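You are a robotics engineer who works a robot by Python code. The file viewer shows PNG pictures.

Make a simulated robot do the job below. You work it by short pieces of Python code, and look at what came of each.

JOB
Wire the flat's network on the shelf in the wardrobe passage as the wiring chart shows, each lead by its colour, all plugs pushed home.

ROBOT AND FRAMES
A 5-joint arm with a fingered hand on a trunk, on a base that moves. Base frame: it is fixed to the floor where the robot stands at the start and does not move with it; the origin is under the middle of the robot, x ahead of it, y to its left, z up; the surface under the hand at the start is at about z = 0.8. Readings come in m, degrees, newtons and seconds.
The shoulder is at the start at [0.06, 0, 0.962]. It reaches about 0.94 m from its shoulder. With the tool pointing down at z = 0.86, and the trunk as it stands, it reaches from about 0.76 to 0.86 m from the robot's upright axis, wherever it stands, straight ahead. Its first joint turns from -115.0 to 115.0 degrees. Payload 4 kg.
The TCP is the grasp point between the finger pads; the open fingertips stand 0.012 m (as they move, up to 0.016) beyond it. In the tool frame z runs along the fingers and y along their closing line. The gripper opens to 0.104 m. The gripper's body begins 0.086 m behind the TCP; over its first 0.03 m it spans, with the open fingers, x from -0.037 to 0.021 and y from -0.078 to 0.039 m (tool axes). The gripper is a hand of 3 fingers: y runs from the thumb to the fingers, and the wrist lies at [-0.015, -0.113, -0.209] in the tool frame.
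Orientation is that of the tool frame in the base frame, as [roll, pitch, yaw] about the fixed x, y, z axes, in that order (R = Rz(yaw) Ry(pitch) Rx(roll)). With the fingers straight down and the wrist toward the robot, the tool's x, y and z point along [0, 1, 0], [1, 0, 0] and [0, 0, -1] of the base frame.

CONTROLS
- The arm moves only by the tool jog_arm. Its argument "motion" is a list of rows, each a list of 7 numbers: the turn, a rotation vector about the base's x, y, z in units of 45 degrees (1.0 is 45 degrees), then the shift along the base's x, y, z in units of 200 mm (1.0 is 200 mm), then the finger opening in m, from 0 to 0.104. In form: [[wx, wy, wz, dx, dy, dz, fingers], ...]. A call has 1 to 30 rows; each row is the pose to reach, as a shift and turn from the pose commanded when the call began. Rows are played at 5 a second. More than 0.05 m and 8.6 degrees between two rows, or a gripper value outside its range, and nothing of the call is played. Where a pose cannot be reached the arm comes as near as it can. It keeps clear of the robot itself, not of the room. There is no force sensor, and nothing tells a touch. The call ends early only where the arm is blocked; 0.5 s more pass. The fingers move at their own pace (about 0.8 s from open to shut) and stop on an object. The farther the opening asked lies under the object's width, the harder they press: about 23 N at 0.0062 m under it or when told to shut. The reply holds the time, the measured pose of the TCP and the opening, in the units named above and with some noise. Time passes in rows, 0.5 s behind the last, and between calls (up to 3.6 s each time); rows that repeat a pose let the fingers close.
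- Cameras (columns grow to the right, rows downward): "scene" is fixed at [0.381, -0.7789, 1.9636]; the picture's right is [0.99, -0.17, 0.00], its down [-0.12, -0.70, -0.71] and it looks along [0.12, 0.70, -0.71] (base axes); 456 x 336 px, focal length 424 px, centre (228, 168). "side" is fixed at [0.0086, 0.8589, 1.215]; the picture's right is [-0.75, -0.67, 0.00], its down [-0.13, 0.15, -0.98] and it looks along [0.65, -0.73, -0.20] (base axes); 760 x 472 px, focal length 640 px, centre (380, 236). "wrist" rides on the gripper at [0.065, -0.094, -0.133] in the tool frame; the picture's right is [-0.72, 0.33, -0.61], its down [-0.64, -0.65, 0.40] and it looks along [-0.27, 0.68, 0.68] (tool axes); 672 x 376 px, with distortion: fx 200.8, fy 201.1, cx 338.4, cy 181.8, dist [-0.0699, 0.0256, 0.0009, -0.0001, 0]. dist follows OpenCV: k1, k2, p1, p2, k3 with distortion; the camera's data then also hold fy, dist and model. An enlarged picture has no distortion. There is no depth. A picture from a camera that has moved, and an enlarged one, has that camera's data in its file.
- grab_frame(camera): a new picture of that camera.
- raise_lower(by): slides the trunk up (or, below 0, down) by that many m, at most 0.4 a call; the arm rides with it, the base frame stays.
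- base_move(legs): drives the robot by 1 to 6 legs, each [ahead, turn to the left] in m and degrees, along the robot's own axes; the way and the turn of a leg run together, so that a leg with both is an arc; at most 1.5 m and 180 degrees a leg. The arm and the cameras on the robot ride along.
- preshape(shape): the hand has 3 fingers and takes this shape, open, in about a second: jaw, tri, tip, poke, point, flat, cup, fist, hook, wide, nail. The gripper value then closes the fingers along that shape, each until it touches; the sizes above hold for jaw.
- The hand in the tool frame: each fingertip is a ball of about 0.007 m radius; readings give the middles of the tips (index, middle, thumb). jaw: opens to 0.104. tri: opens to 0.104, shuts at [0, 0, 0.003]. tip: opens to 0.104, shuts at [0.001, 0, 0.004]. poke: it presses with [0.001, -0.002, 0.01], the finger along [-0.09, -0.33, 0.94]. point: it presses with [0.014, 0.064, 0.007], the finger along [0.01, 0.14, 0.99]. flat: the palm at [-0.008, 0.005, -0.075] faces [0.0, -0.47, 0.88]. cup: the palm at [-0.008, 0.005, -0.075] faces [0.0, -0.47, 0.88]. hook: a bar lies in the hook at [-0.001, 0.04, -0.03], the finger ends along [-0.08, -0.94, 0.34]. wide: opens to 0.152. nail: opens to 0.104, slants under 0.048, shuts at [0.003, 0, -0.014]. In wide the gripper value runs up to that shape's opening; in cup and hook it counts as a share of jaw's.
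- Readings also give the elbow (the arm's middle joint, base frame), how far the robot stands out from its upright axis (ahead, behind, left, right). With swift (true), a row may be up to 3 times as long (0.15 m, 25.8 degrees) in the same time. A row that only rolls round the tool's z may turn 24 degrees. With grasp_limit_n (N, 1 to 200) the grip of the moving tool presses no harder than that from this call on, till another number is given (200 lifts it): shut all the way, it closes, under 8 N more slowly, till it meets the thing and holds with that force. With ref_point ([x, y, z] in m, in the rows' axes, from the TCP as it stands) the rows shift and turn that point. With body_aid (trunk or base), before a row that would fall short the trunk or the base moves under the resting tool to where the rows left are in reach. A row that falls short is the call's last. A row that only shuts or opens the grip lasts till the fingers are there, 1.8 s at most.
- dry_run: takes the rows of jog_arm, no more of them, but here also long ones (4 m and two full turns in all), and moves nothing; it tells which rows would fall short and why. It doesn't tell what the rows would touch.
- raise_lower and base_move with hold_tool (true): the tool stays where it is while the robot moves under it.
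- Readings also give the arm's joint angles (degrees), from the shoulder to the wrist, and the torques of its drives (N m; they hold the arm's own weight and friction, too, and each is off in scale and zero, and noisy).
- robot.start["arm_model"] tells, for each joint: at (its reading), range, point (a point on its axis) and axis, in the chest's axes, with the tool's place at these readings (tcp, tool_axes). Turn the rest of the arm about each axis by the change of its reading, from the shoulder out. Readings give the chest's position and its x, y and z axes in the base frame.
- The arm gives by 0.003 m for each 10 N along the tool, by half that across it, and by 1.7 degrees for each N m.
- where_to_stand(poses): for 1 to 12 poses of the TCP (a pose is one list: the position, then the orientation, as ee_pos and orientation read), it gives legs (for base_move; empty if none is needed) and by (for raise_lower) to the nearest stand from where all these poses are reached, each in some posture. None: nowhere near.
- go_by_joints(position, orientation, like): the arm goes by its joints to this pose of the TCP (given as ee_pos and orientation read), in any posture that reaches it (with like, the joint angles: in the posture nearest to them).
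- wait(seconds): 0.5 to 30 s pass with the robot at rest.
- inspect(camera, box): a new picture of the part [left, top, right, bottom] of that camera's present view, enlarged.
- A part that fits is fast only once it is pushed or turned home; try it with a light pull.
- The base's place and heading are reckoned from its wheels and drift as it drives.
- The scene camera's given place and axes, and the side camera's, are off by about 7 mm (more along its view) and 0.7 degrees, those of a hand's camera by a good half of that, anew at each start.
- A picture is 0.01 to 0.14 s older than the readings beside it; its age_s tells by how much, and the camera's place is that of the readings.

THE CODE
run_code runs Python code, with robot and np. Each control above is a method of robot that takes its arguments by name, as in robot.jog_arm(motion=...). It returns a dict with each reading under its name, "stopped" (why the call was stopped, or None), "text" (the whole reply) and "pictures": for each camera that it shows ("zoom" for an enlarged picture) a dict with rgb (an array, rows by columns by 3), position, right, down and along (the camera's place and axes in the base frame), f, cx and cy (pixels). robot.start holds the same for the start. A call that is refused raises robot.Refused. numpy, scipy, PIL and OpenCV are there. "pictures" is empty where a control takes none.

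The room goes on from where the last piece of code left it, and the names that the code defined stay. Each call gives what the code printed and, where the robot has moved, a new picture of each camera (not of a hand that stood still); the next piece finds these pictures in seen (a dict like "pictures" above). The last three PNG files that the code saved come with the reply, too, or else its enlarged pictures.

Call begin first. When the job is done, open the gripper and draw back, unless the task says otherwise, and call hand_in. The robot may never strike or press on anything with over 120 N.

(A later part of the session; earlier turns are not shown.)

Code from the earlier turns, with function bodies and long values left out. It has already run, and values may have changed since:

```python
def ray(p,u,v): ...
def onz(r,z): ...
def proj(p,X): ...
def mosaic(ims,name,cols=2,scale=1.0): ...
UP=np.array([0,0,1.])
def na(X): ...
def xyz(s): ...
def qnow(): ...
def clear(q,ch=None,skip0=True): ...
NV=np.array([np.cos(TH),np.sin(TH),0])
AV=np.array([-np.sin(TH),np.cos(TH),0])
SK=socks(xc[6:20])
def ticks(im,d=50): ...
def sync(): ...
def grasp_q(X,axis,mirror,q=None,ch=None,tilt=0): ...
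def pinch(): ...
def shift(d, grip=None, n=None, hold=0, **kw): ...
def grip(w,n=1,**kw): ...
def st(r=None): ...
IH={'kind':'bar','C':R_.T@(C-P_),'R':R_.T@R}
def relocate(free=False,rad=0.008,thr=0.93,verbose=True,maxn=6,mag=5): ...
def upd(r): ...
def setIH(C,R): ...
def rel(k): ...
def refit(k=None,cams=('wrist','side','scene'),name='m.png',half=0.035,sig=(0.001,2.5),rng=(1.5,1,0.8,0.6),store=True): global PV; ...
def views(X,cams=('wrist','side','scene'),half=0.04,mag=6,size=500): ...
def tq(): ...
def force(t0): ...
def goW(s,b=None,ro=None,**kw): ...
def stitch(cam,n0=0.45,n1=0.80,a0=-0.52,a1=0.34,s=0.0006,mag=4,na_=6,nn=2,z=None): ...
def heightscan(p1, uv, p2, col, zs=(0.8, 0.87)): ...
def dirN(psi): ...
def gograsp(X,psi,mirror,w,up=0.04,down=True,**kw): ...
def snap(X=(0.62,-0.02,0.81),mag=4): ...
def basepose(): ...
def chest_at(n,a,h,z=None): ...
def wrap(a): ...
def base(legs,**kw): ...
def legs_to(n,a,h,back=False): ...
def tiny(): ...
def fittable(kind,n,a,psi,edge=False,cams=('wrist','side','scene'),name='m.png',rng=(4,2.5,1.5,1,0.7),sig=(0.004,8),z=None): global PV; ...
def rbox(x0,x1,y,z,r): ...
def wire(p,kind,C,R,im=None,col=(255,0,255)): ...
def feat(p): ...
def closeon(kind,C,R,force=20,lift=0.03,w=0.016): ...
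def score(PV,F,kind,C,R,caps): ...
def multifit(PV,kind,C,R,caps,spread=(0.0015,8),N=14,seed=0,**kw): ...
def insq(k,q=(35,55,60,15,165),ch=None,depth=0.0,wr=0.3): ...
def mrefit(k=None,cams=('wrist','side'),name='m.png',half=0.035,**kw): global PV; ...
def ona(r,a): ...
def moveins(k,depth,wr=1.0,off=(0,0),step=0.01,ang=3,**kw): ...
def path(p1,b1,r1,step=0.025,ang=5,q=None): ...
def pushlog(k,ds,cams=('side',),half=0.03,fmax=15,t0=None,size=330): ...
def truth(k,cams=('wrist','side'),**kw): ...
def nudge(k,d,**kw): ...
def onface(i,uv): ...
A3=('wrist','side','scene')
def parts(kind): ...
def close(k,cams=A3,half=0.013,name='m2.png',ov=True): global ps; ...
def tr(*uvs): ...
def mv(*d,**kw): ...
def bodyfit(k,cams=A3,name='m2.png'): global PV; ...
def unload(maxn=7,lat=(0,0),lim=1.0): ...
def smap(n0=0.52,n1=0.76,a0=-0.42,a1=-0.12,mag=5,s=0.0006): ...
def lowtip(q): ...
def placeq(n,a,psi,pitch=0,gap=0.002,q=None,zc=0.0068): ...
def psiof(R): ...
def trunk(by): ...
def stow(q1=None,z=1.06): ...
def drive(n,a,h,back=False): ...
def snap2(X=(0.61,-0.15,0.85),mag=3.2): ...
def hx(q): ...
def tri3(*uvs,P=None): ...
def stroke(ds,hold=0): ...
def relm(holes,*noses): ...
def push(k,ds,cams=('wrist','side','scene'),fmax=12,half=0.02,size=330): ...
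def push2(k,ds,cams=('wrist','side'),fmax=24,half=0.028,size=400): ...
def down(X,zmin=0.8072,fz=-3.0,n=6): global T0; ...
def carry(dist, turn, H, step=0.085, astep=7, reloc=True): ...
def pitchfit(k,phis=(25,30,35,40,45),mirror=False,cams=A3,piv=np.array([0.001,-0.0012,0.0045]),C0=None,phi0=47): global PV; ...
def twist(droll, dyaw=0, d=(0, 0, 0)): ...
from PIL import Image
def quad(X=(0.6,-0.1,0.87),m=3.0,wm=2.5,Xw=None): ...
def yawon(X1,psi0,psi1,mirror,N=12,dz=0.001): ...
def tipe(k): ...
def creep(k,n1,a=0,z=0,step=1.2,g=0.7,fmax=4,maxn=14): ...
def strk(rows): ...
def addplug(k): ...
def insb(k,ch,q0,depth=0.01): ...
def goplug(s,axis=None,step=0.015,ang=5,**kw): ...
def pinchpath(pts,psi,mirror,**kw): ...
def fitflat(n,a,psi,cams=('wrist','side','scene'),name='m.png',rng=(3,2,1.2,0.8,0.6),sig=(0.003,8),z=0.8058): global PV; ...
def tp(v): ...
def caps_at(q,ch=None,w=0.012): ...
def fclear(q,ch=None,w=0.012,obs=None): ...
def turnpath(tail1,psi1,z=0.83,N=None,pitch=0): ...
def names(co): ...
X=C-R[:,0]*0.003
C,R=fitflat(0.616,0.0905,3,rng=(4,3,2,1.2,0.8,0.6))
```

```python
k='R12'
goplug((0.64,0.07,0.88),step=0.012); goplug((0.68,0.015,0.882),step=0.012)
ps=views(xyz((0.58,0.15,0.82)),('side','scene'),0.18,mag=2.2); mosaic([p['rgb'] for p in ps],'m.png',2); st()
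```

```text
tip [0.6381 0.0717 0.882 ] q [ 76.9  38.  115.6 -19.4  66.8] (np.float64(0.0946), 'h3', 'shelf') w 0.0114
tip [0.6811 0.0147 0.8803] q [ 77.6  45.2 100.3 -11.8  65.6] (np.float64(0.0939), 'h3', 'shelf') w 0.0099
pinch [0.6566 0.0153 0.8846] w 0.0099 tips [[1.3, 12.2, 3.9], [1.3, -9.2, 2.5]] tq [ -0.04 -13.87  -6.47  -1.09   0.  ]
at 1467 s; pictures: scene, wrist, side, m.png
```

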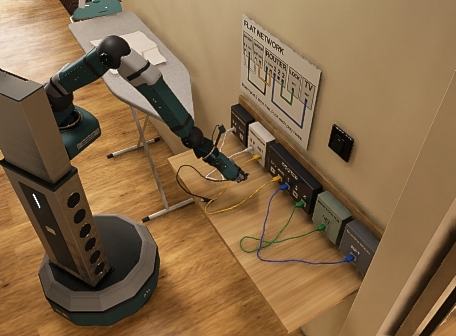

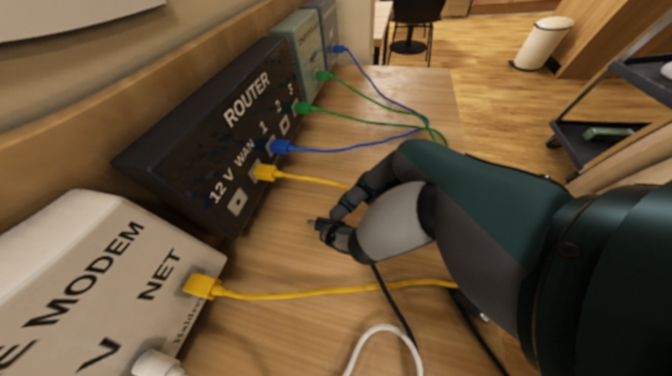

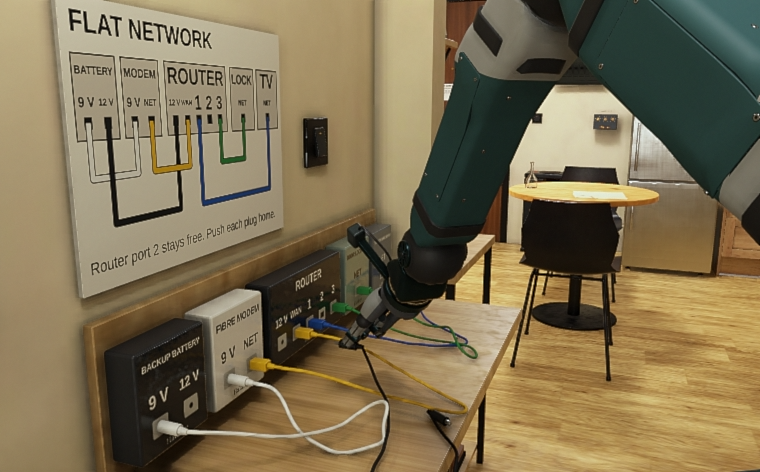

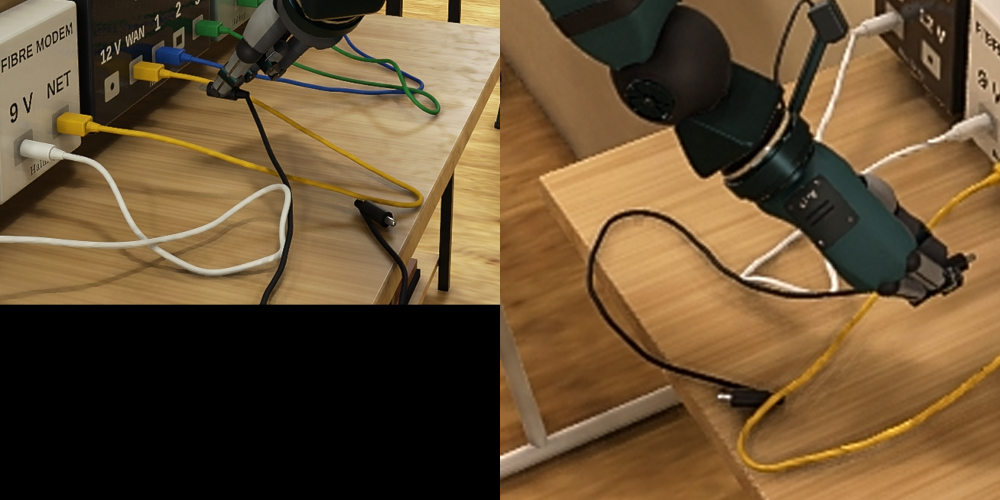

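```python
goplug((0.715,0.003,0.875),step=0.012); goplug((0.748,0.0,0.865),step=0.012)
relocate(thr=0.86)
refit(k,sig=(0.002,6),rng=(3,2,1.2,0.8,0.6)); st(); print(fclear(qnow()))
```

```text
tip [0.7145 0.0022 0.8751] q [76.3 49.6 91.4 -6.  67.2] (np.float64(0.0733), 'h1', 'pRW') w 0.0098
tip [0.749  0.0003 0.866 ] q [74.5 54.2 83.2 -0.8 70.3] (np.float64(0.0378), 'h1', 'pRW') w 0.0098
reloc ['R12', 'R2'] d(n,a,z) mm [-1.  -2.  -0.5] rot [ 0.07  0.04 -0.1 ] res mm 0.07
n,a,z [ 0.7264 -0.0015  0.8648] psi 0.1 pitch -1.1 roll 19.4 | in hand: C [-1.   1.  10.2] phi 42.2 skew -5.5
tip-socket mm [-25.3  -1.2   1.4] psi 0.1 pitch -1.1 roll 19.4 w 0.0098 tq [  0.13 -14.85  -7.64  -0.89  -0.05] tips [[1.3, 12.2, 3.9], [1.3, -9.2, 2.5]]
pinch [ 0.7233 -0.0015  0.8698] w 0.0098 tips [[1.3, 12.2, 3.9], [1.3, -9.2, 2.5]] tq [  0.13 -14.85  -7.64  -0.89  -0.05] 
{'pRW': (19.8, 'i2')}
at 1469 s; pictures: scene, wrist, side, m.png
```

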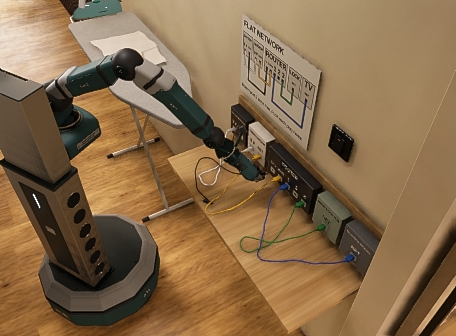

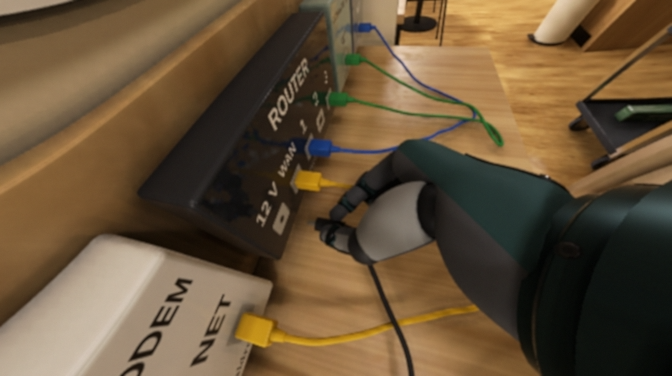

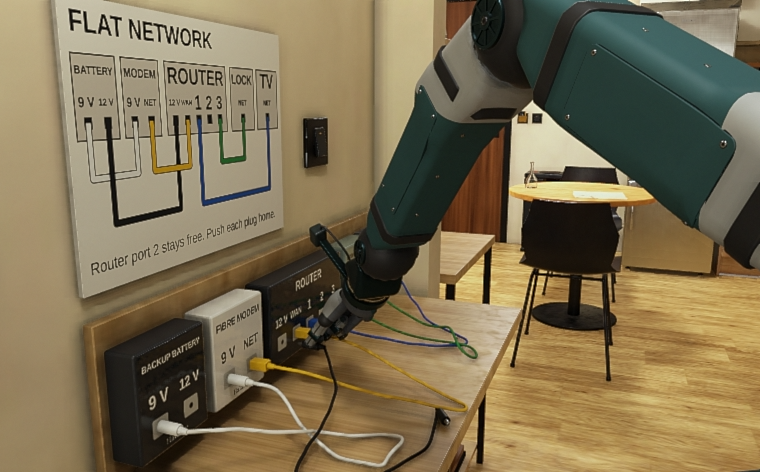

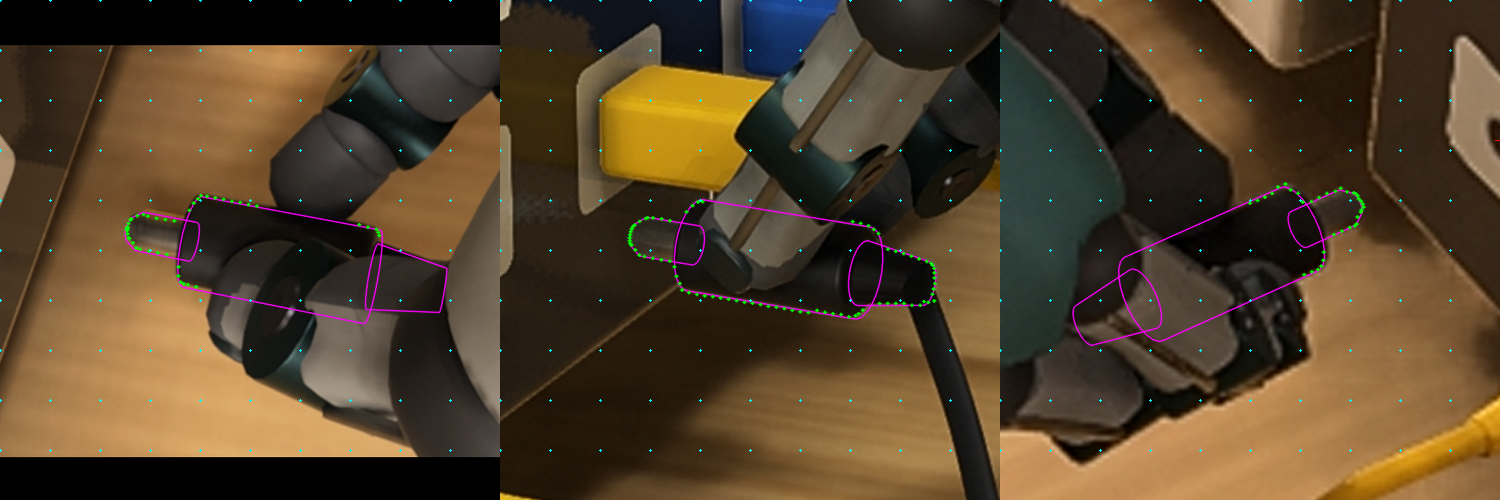

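```python
goplug((0.7695,-0.0003,0.8640),step=0.011); T0=tq()
relocate(thr=0.86,verbose=False); refit(k)
e=tipe(k); d=-e[0]
strk([(d*0.4,-e[1]*0.7,-e[2]*0.7),(d-1.5,-e[1],-e[2])]); 
close(k); st()
```

```text
tip [ 0.7679 -0.0021  0.864 ] q [73.4 56.7 76.6  6.2 71.7] (np.float64(0.0196), 'h1', 'pRW') w 0.0098
n,a,z [ 0.7468 -0.0004  0.8645] psi -0.9 pitch 0.6 roll 22.0 | in hand: C [-0.8  0.6  9.4] phi 42.2 skew -4.5
tip-socket mm [-5.  -0.5  0.5] psi -0.9 pitch 0.6 roll 22.0 w 0.0098 tq [ -0.7  -15.01  -8.2   -0.97  -0.01] tips [[1.3, 12.2, 3.9], [1.3, -9.2, 2.5]]
tip-socket mm [-1.   0.   0.3] psi -0.8 pitch 0.4 roll 22.0 w 0.0098 tq [ -0.32 -15.81  -8.13  -0.92  -0.04] tips [[1.3, 12.2, 3.9], [1.3, -9.2, 2.5]]
   F [-1.8  0.8  1.6]
pinch [ 0.7481 -0.0004  0.8686] w 0.0098 tips [[1.3, 12.2, 3.9], [1.3, -9.2, 2.5]] tq [ -0.32 -15.81  -8.13  -0.92  -0.04]
at 1471 s; pictures: scene, wrist, side, m.png, m2.png
```

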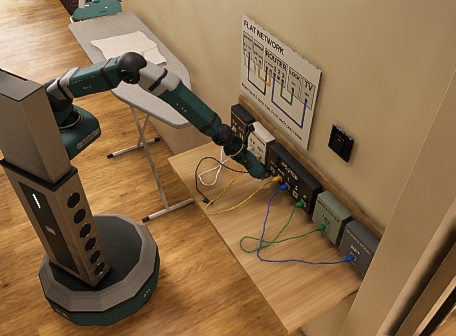

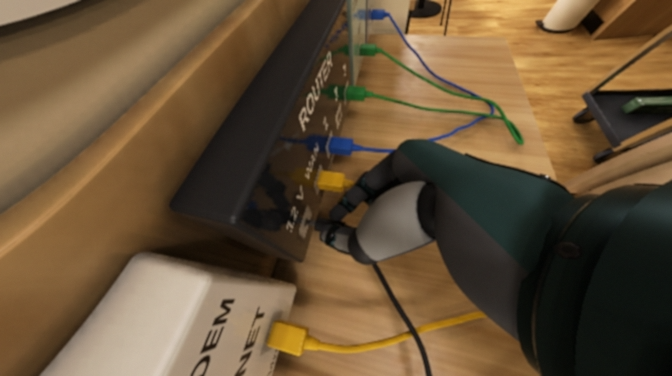

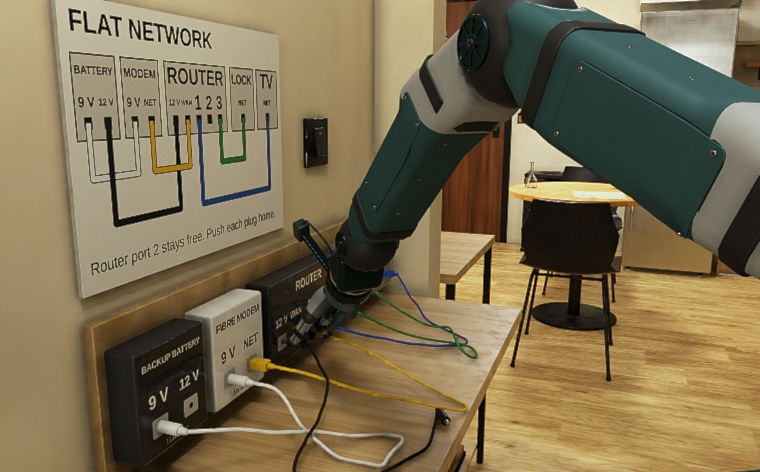

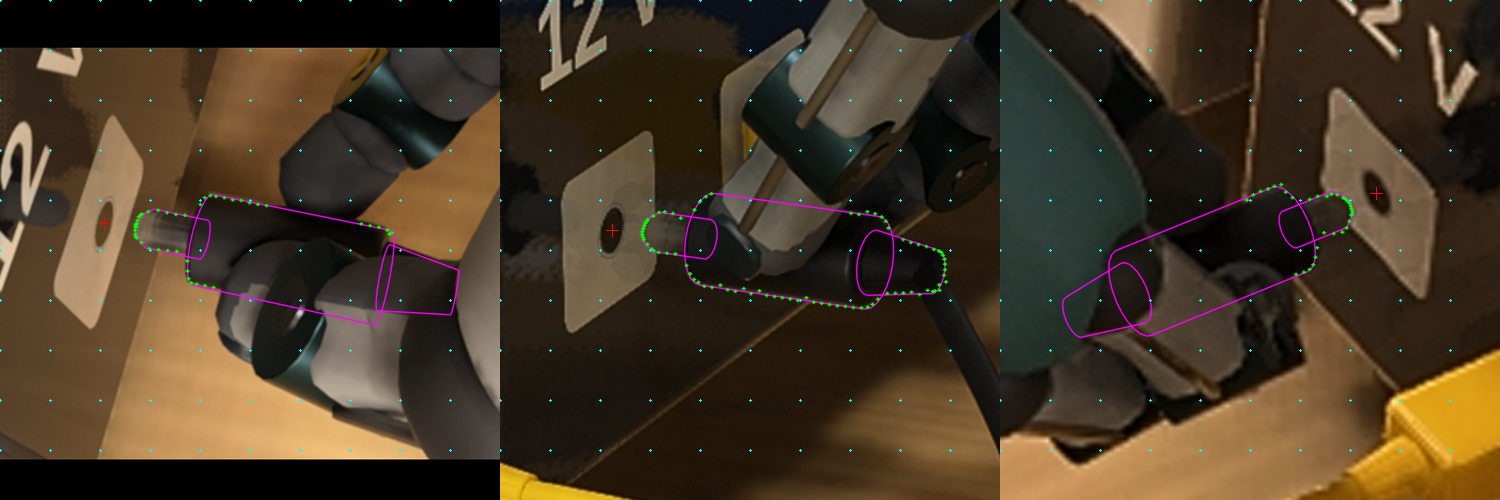

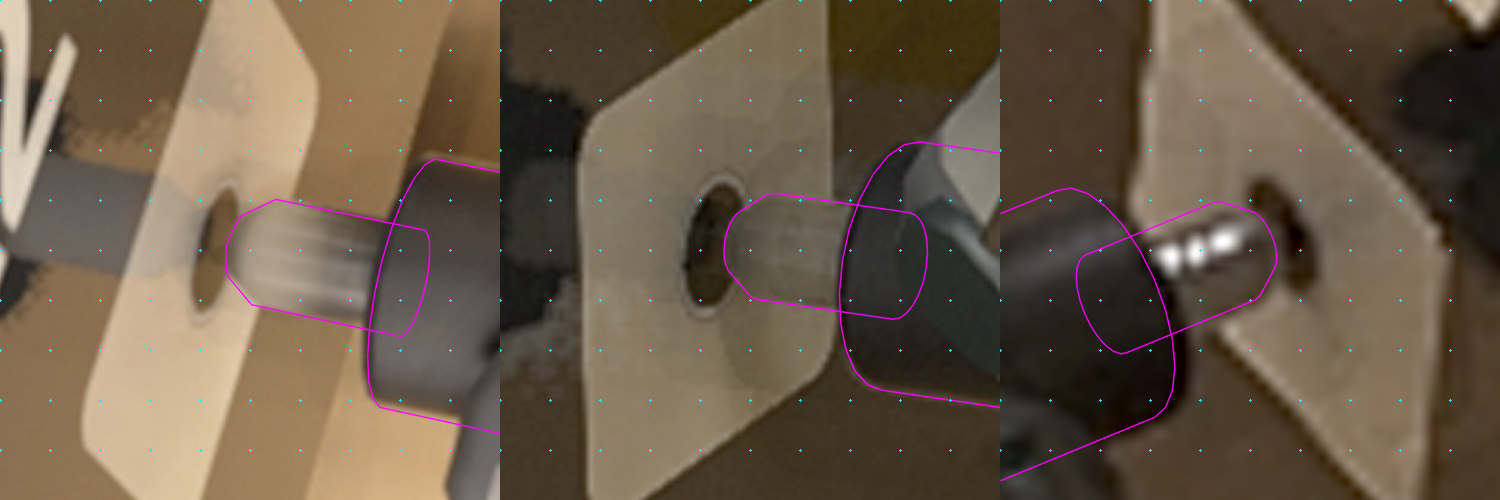

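```python
T0=tq()
strk([(1,0,-0.1),(2,0,-0.2),(3,0,-0.3),(4,0.1,-0.3),(5,0.3,-0.4),(6,0.5,-0.5)])
print(force(T0)); st()
ps=views(SK[k]-NV*0.008,A3,0.022); mosaic([ticks(np.clip((np.asarray(p['rgb'])/255.)**0.7*255,0,255).astype(np.uint8)) for p in ps],'m.png',3)
```

```text
[-0.1894 -0.3256 -0.4691]
pinch [ 0.7538 -0.0004  0.8677] w 0.0 tips [[0.8, 7.2, 4.4], [-0.8, -7.4, 3.5]] tq [ -0.04 -15.47  -7.97  -0.86  -0.05]
at 1473 s; pictures: scene, wrist, side, m.png
```

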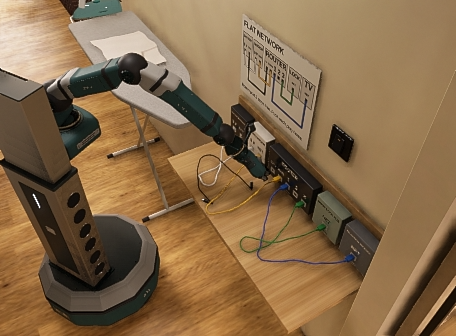

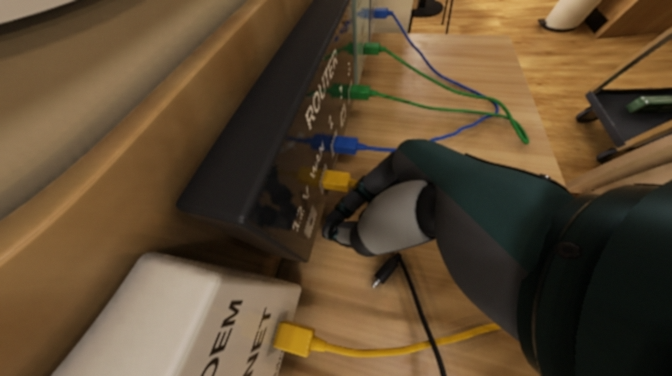

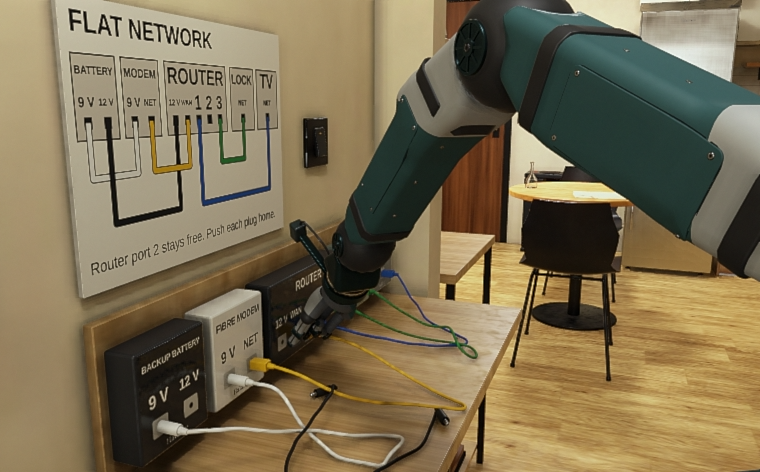

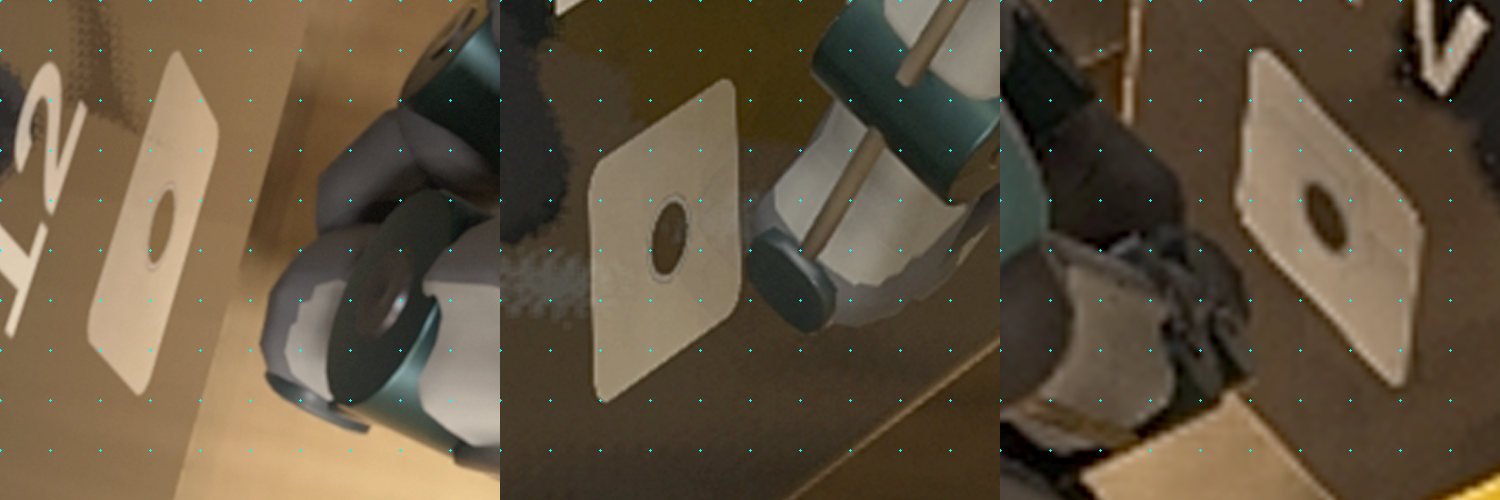

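```python
mv(-30,0,25,n=3); grip(0.02,1)
goW((0.64,0.12,0.93),55,15)
im=stitch('scene',n0=0.44,n1=0.80,a0=-0.12,a1=0.34,s=0.0005,na_=3); Image.fromarray(np.asarray(im)).save('top2.png')
ims=[]
grip(0.013,2); st(); ims+=[p['rgb'] for p in views(pinch()+UP*0.02,('scene','side'),0.045)]
r=upd(robot.preshape(shape='nail')); sync(); print(r['text'][:1500])
for w in (0.024,0.013):
    grip(w,3); st(); ims+=[p['rgb'] for p in views(pinch()+UP*0.02,('scene','side'),0.045)]
mosaic([ims[i] for i in (0,2,4,1,3,5)],'m.png',3)
```

```text
pinch [0.6403 0.1199 0.9247] w 0.0131 tips [[1.4, 10.3, 2.9], [0.6, -12.2, 1.5]] tq [ -0.02 -11.84  -7.43  -0.8   -0.05] 
t: 1480.4
ee_pos: [0.568, 0.3422, 0.9287]
orientation: [-176.9, -8.5, 57.1]
width: 0.0948
shape: nail
fingertips: [[0.0, 0.0551, 0.0022], [-0.0087, -0.0045, -0.0475], [0.0006, -0.056, 0.004]]
joint angles: [70.1, 32.3, 0.0, 105.5, 0.0, 7.3, 15.2]
joint torques: [-0.46, -11.65, -0.51, -7.4, 0.07, -0.72, 0.01]
elbow: [0.2087, 0.4515, 1.3765]
trunk travel left (down, up): [-0.624, 0.366]
robot x, y, heading: [-0.0363, 0.4797, 49.6]
stands out: [0.327, 0.286, 0.326, 0.609]
chest position: [-0.0315, 0.4783, 1.1109]
chest axes: [[0.6462, 0.7632, 0.0], [-0.7632, 0.6462, 0.0001], [0.0001, 0.0, 1.0]]
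pinch [0.6403 0.1199 0.9247] w 0.024 tips [[1.6, 19.1, -13.8], [1.6, -19.6, -14.4]] tq [ -0.08 -11.7   -7.18  -0.79  -0.03] 
pinch [0.6403 0.1199 0.9247] w 0.0131 tips [[2.3, 12.5, -14.0], [3.4, -12.7, -16.3]] tq [ -0.11 -11.94  -7.69  -0.77  -0.03]
at 1485 s; pictures: scene, wrist, side, top2.png, m.png
```

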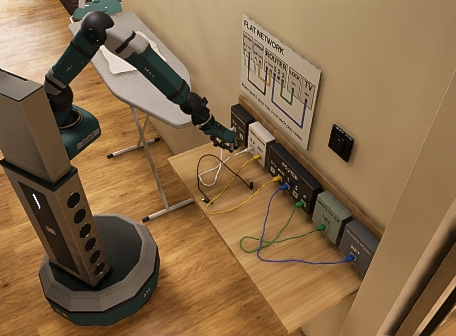

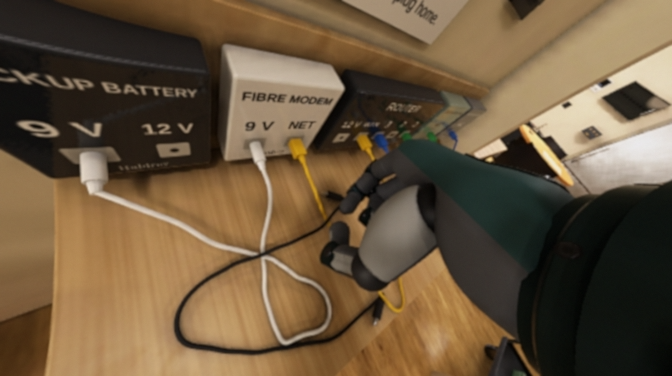

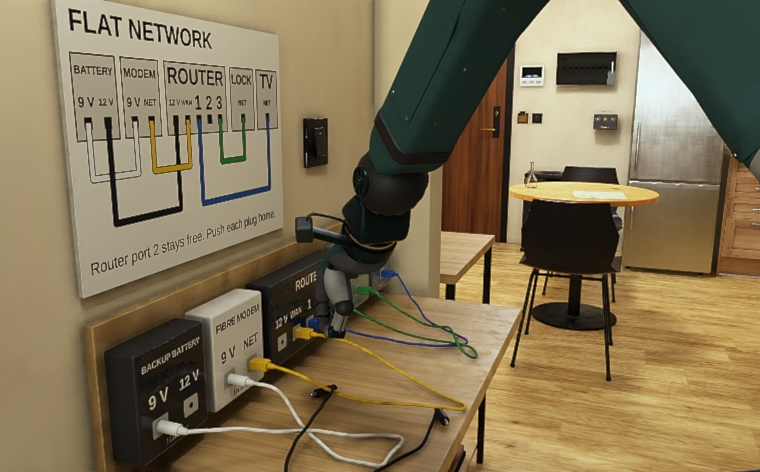

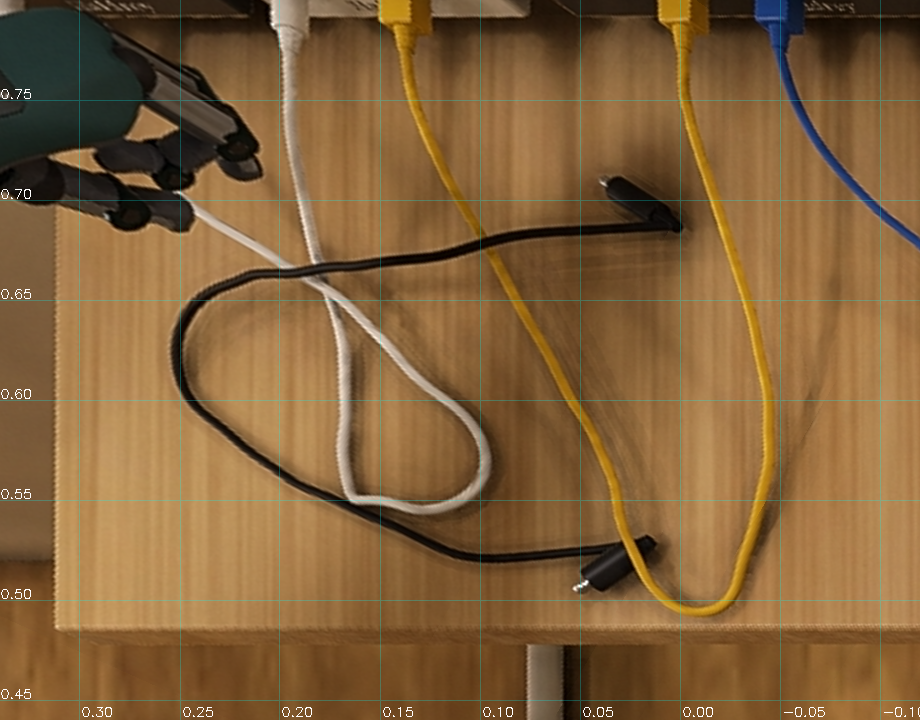

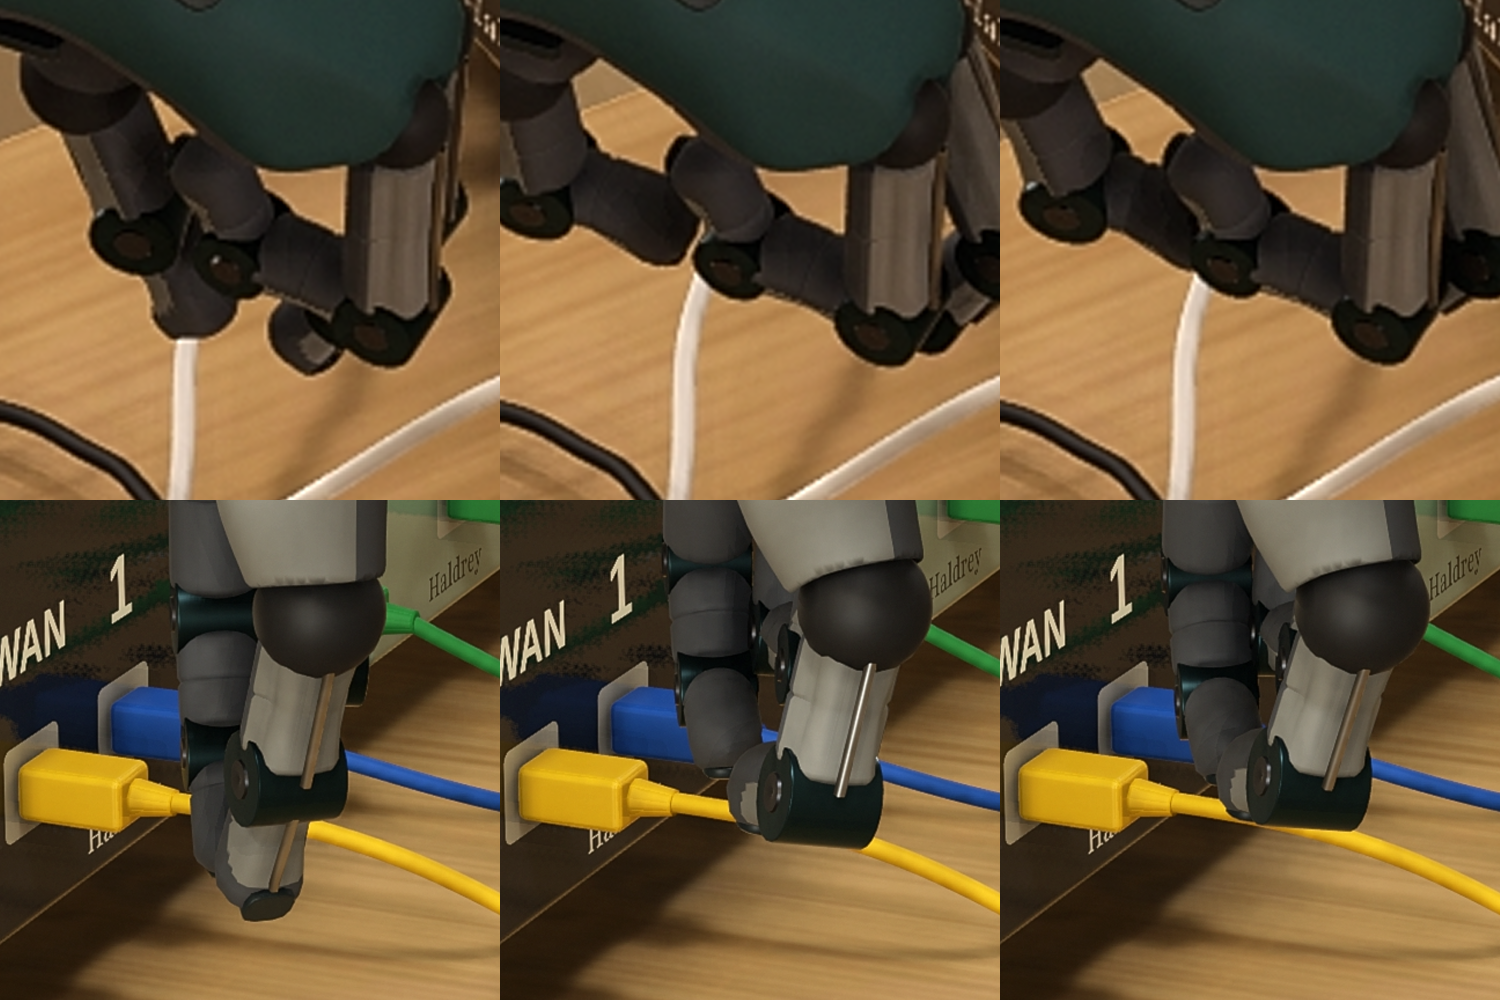

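```python
shift(UP*0.02,n=2)
r=upd(robot.preshape(shape='tip')); sync(); grip(0.022,3)
goW((0.64,0.04,0.91),50,35)
ps=views(xyz((0.70,0.02,0.81)),A3,0.045); mosaic([ticks(np.clip((np.asarray(p['rgb'])/255.)**0.7*255,0,255).astype(np.uint8)) for p in ps],'m.png',3)
```

```text
at 1491 s; pictures: scene, wrist, side, m.png
```

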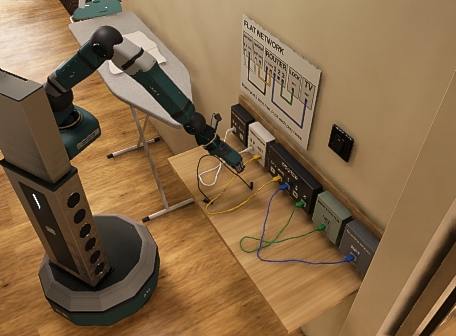

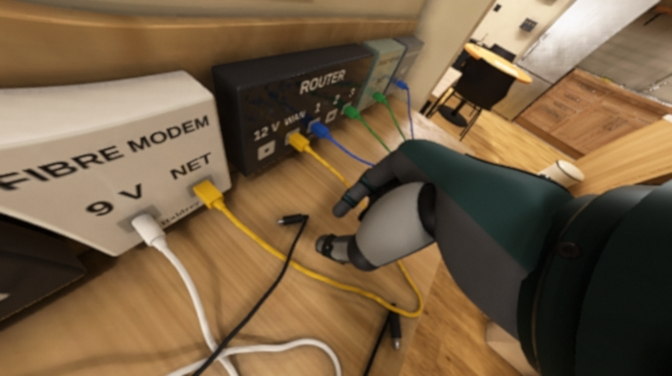

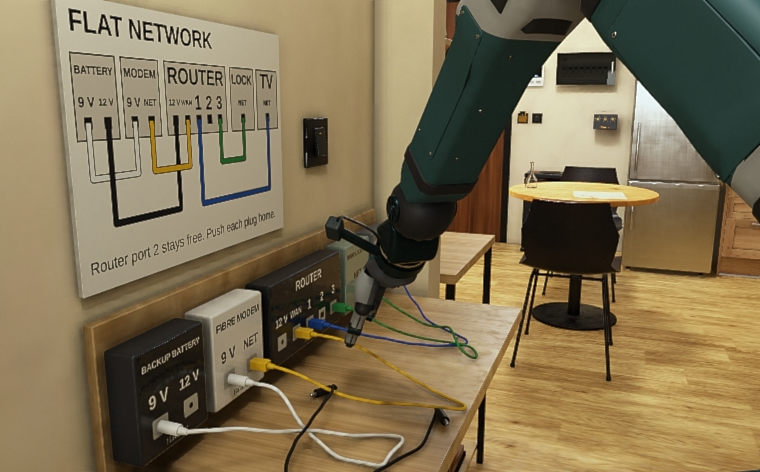

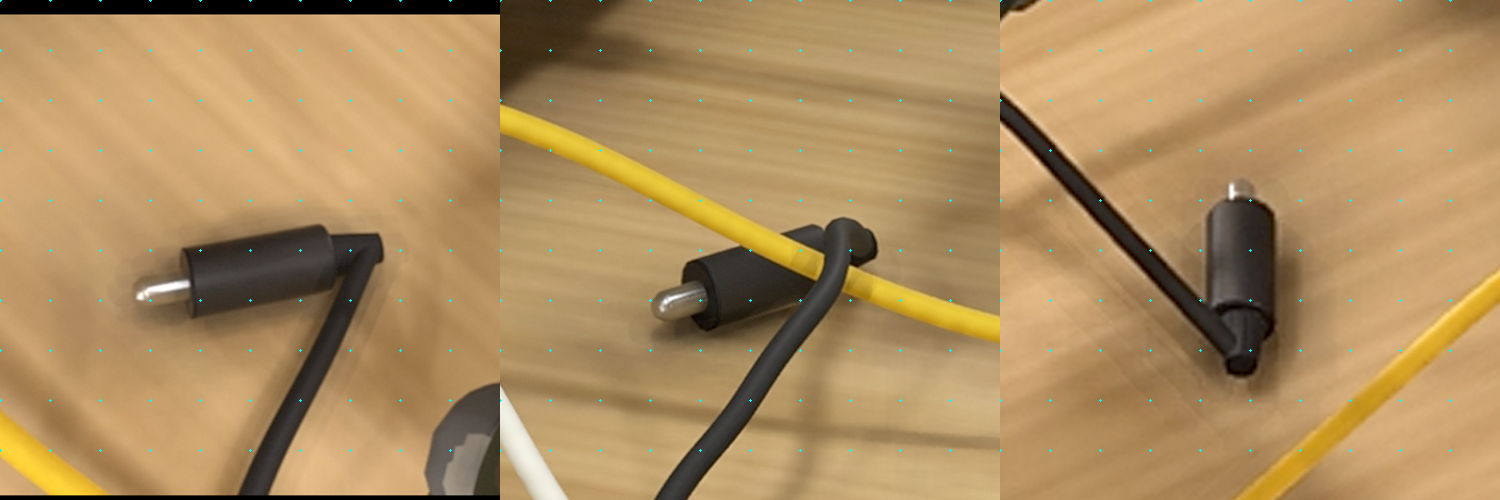

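```python
C,R=fitflat(0.700,0.021,58,rng=(4,3,2,1.2,0.8,0.6),name='m2.png')
ps=views(xyz((0.67,0.09,0.82)),A3,0.10,mag=3); mosaic([ticks(np.asarray(p['rgb']).copy()) for p in ps],'m.png',3)
```

```text
n,a,z [0.6978 0.0199 0.8049] psi 56.7 pitch 0.0 roll -0.0
at 1491 s; pictures: m2.png, m.png
```

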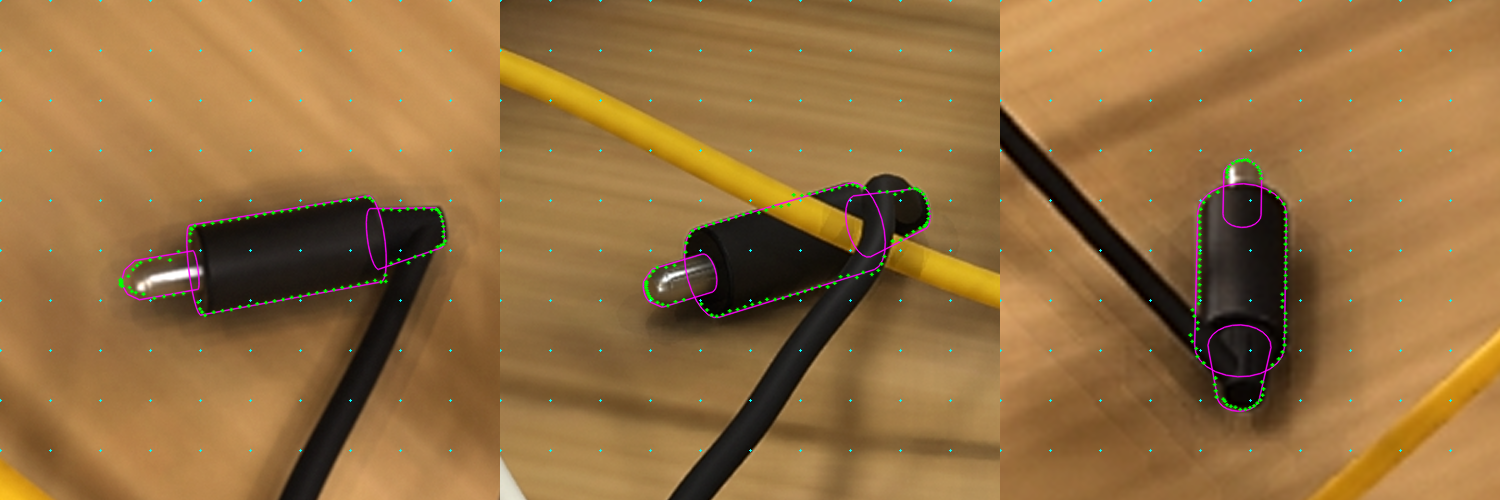

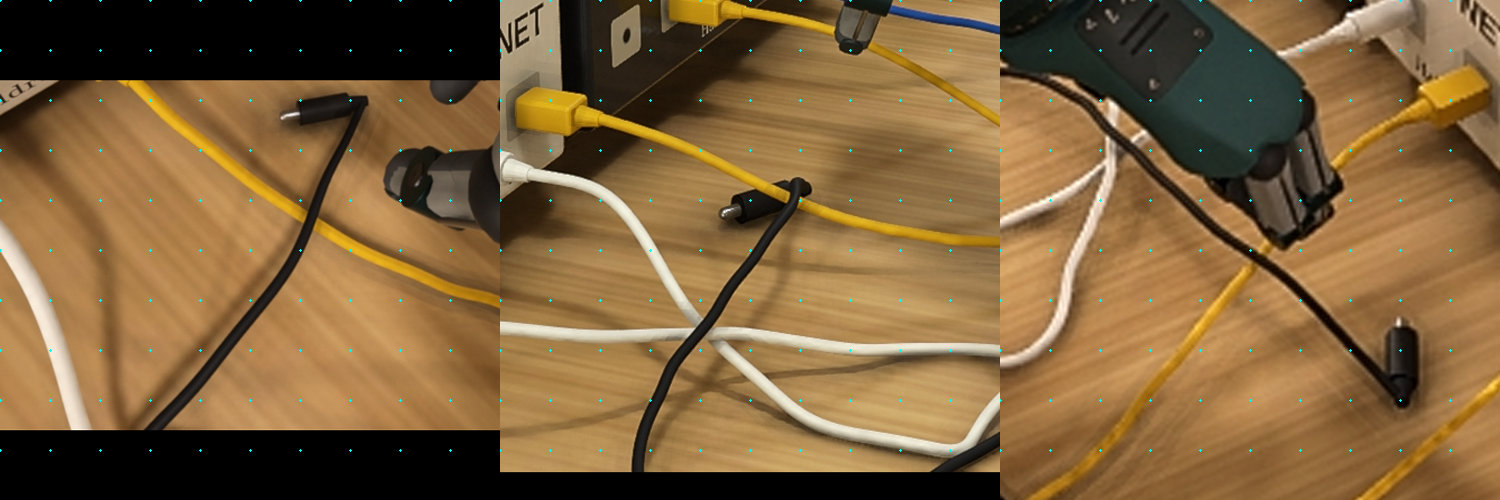

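```python
for uv in [(348,135),(328,175),(312,220),(285,275),(250,318),(210,368),(170,412)]:
    print('K',uv,heightscan(ps[0],uv,ps[2],'black',(0.80,0.86)))
for uv in [(150,100),(200,145),(250,182),(300,213),(350,245),(400,266),(450,288)]:
    print('Y',uv,heightscan(ps[0],uv,ps[2],'yellow',(0.80,0.87)),heightscan(ps[0],uv,ps[1],'yellow',(0.80,0.87)))
```

```text
K (348, 135) []
K (328, 175) [(array([0.6633, 0.0598, 0.8575]), 1)]
K (312, 220) []
K (285, 275) []
K (250, 318) []
K (210, 368) []
K (170, 412) []
Y (150, 100) [(array([0.7292, 0.0856, 0.8607]), 8)] [(array([0.7283, 0.0859, 0.8625]), 11)]
Y (200, 145) [(array([0.7058, 0.083 , 0.854 ]), 3)] [(array([0.7048, 0.0836, 0.8568]), 12)]
Y (250, 182) [] [(array([0.684 , 0.0785, 0.8475]), 11)]
Y (300, 213) [(array([0.6637, 0.0713, 0.837 ]), 1)] [(array([0.6639, 0.0709, 0.8355]), 11)]
Y (350, 245) [(array([0.6412, 0.064 , 0.8265]), 11), (array([0.6409, 0.0653, 0.8315]), 3)] [(array([0.6411, 0.0641, 0.827 ]), 13)]
Y (400, 266) [(array([0.6199, 0.0546, 0.8212]), 10)] [(array([0.6199, 0.0544, 0.8205]), 11)]
Y (450, 288) [(array([0.5974, 0.0455, 0.817 ]), 13)] [(array([0.5973, 0.0453, 0.8162]), 12)]
at 1491 s; pictures: none, as the robot has not moved
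```

```python
def curve3(p1,uv1,p2,poly2,zs=(0.80,0.88)):
    # points of picture 1 matched to a polyline of picture 2
    poly2=np.array(poly2,float); out=[]
    for uv in uv1:
        r=ray(p1,*uv); best=None
        for z in np.arange(zs[0],zs[1],0.0003):
            X=onz(r,z); u=np.array(proj(p2,X)); d=min(np.linalg.norm(u-(a+np.clip((u-a)@(b-a)/((b-a)@(b-a)),0,1)*(b-a))) for a,b in zip(poly2[:-1],poly2[1:]))
            if best is None or d<best[0]: best=(d,X)
        print(uv,np.round(na(best[1]),4),'%.1f'%best[0]); out.append(best[1])
    return out
_=curve3(ps[0],[(358,112),(348,135),(328,175),(312,220),(285,275),(250,318),(210,368),(170,412)],ps[2],[(402,400),(350,345),(300,288),(258,255),(212,230),(160,180),(115,135),(80,100)])
```

```text
(358, 112) [0.6827 0.0114 0.8114] 0.1
(348, 135) [0.6756 0.0285 0.8225] 0.1
(328, 175) [0.6666 0.0529 0.8366] 0.1
(312, 220) [0.6576 0.0715 0.8429] 0.1
(285, 275) [0.6509 0.091  0.8423] 0.0
(250, 318) [0.6498 0.1074 0.8411] 0.2
(210, 368) [0.6485 0.1245 0.8405] 0.0
(170, 412) [0.6487 0.1389 0.8381] 0.1
at 1491 s; pictures: none, as the robot has not moved
```

```python
Xs=xyz((0.6692,0.046,0.8315))
q,phi,e=grasp_q(Xs,dirN(-88),True,[70,50,100,-20,-40]); print(q.round(1),phi,e,clear(q))
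goW((0.65,0.05,0.91),50,-35,ang=6)
gograsp(Xs,-88,True,0.02,up=0.045)
ps=views(Xs,A3,0.04); mosaic([ticks(np.asarray(p['rgb']).copy()) for p in ps],'m.png',3); st()
```

```text
[ 69.4  50.5 100.9 -24.3 -55.4] 41.16795460976199 4.2954402538266737e-13 (np.float64(0.0291), 'h4', 'pMN')
q [ 69.4  50.7 101.  -24.8 -55.7] phi 41.4 err 0.00 (np.float64(0.0289), 'h4', 'pMN')
pinch [0.6699 0.0473 0.8432] w 0.019 tips [[-0.3, 17.4, 4.0], [-0.1, -18.0, 3.0]] tq [  0.1  -13.46  -5.93  -1.07   0.02]
at 1497 s; pictures: scene, wrist, side, m.png
```

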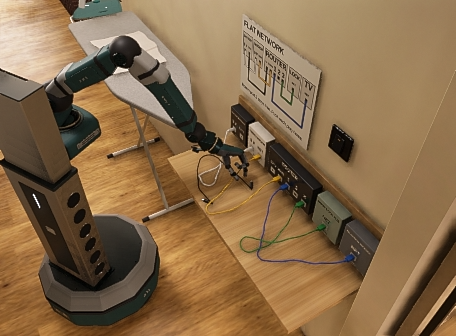

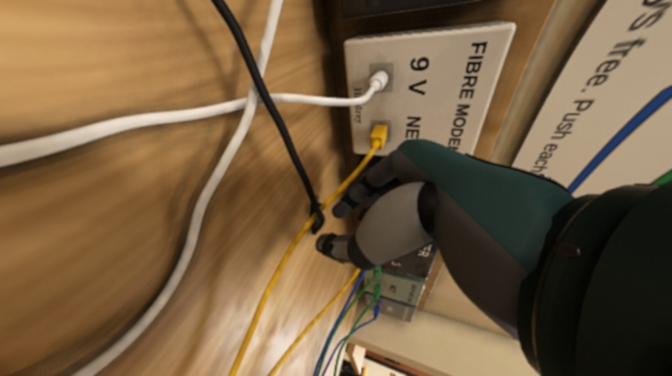

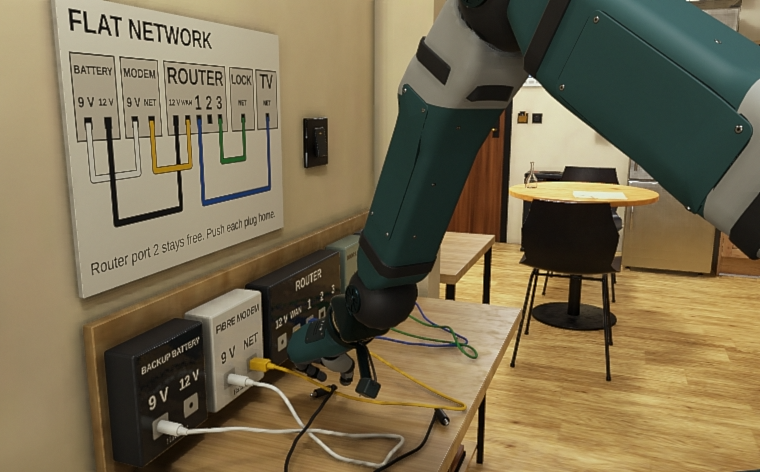

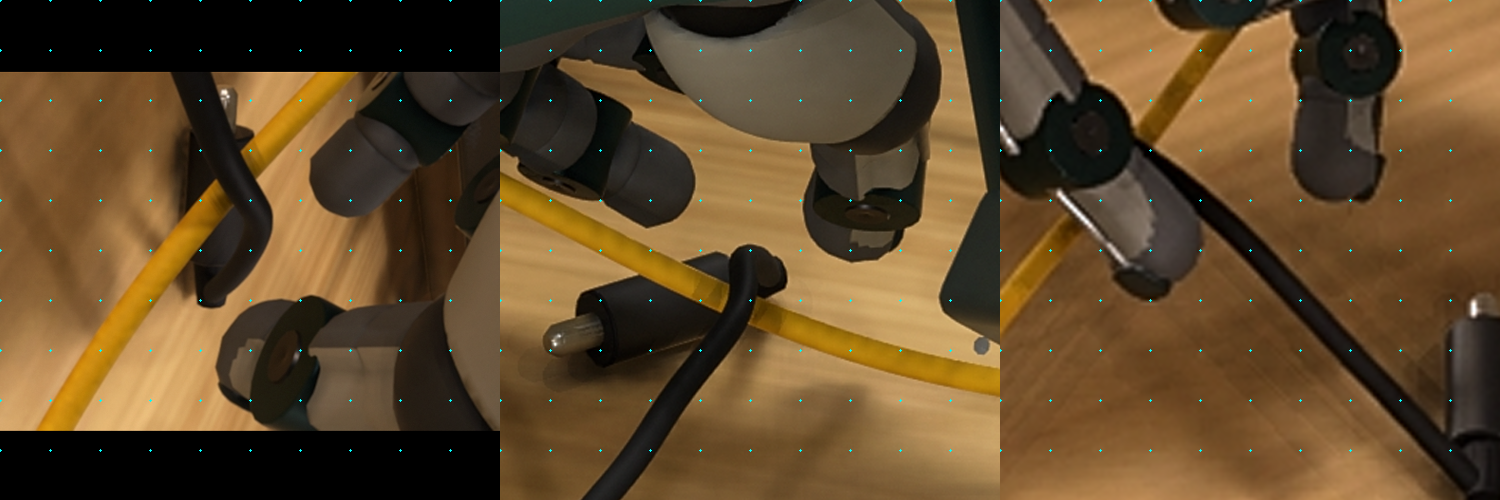

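```python
e=Xs-pinch(); shift(e,n=4); grip(0.010,2); grip(0,grasp_limit_n=8); st()
shift(UP*0.03,n=5); st()
ps=views(xyz((0.68,0.02,0.83)),A3,0.06); mosaic([ticks(np.asarray(p['rgb']).copy()) for p in ps],'m.png',3)
```

```text
pinch [0.6673 0.0458 0.8308] w 0.0 tips [[0.8, 2.5, 3.9], [-0.2, -5.0, 3.2]] tq [ -0.22 -13.61  -6.    -0.93   0.  ] 
pinch [0.6662 0.0453 0.8615] w 0.0 tips [[0.8, 2.5, 3.9], [-0.5, -4.2, 2.4]] tq [ -0.33 -13.46  -6.07  -0.87  -0.02]
at 1503 s; pictures: scene, wrist, side, m.png
```

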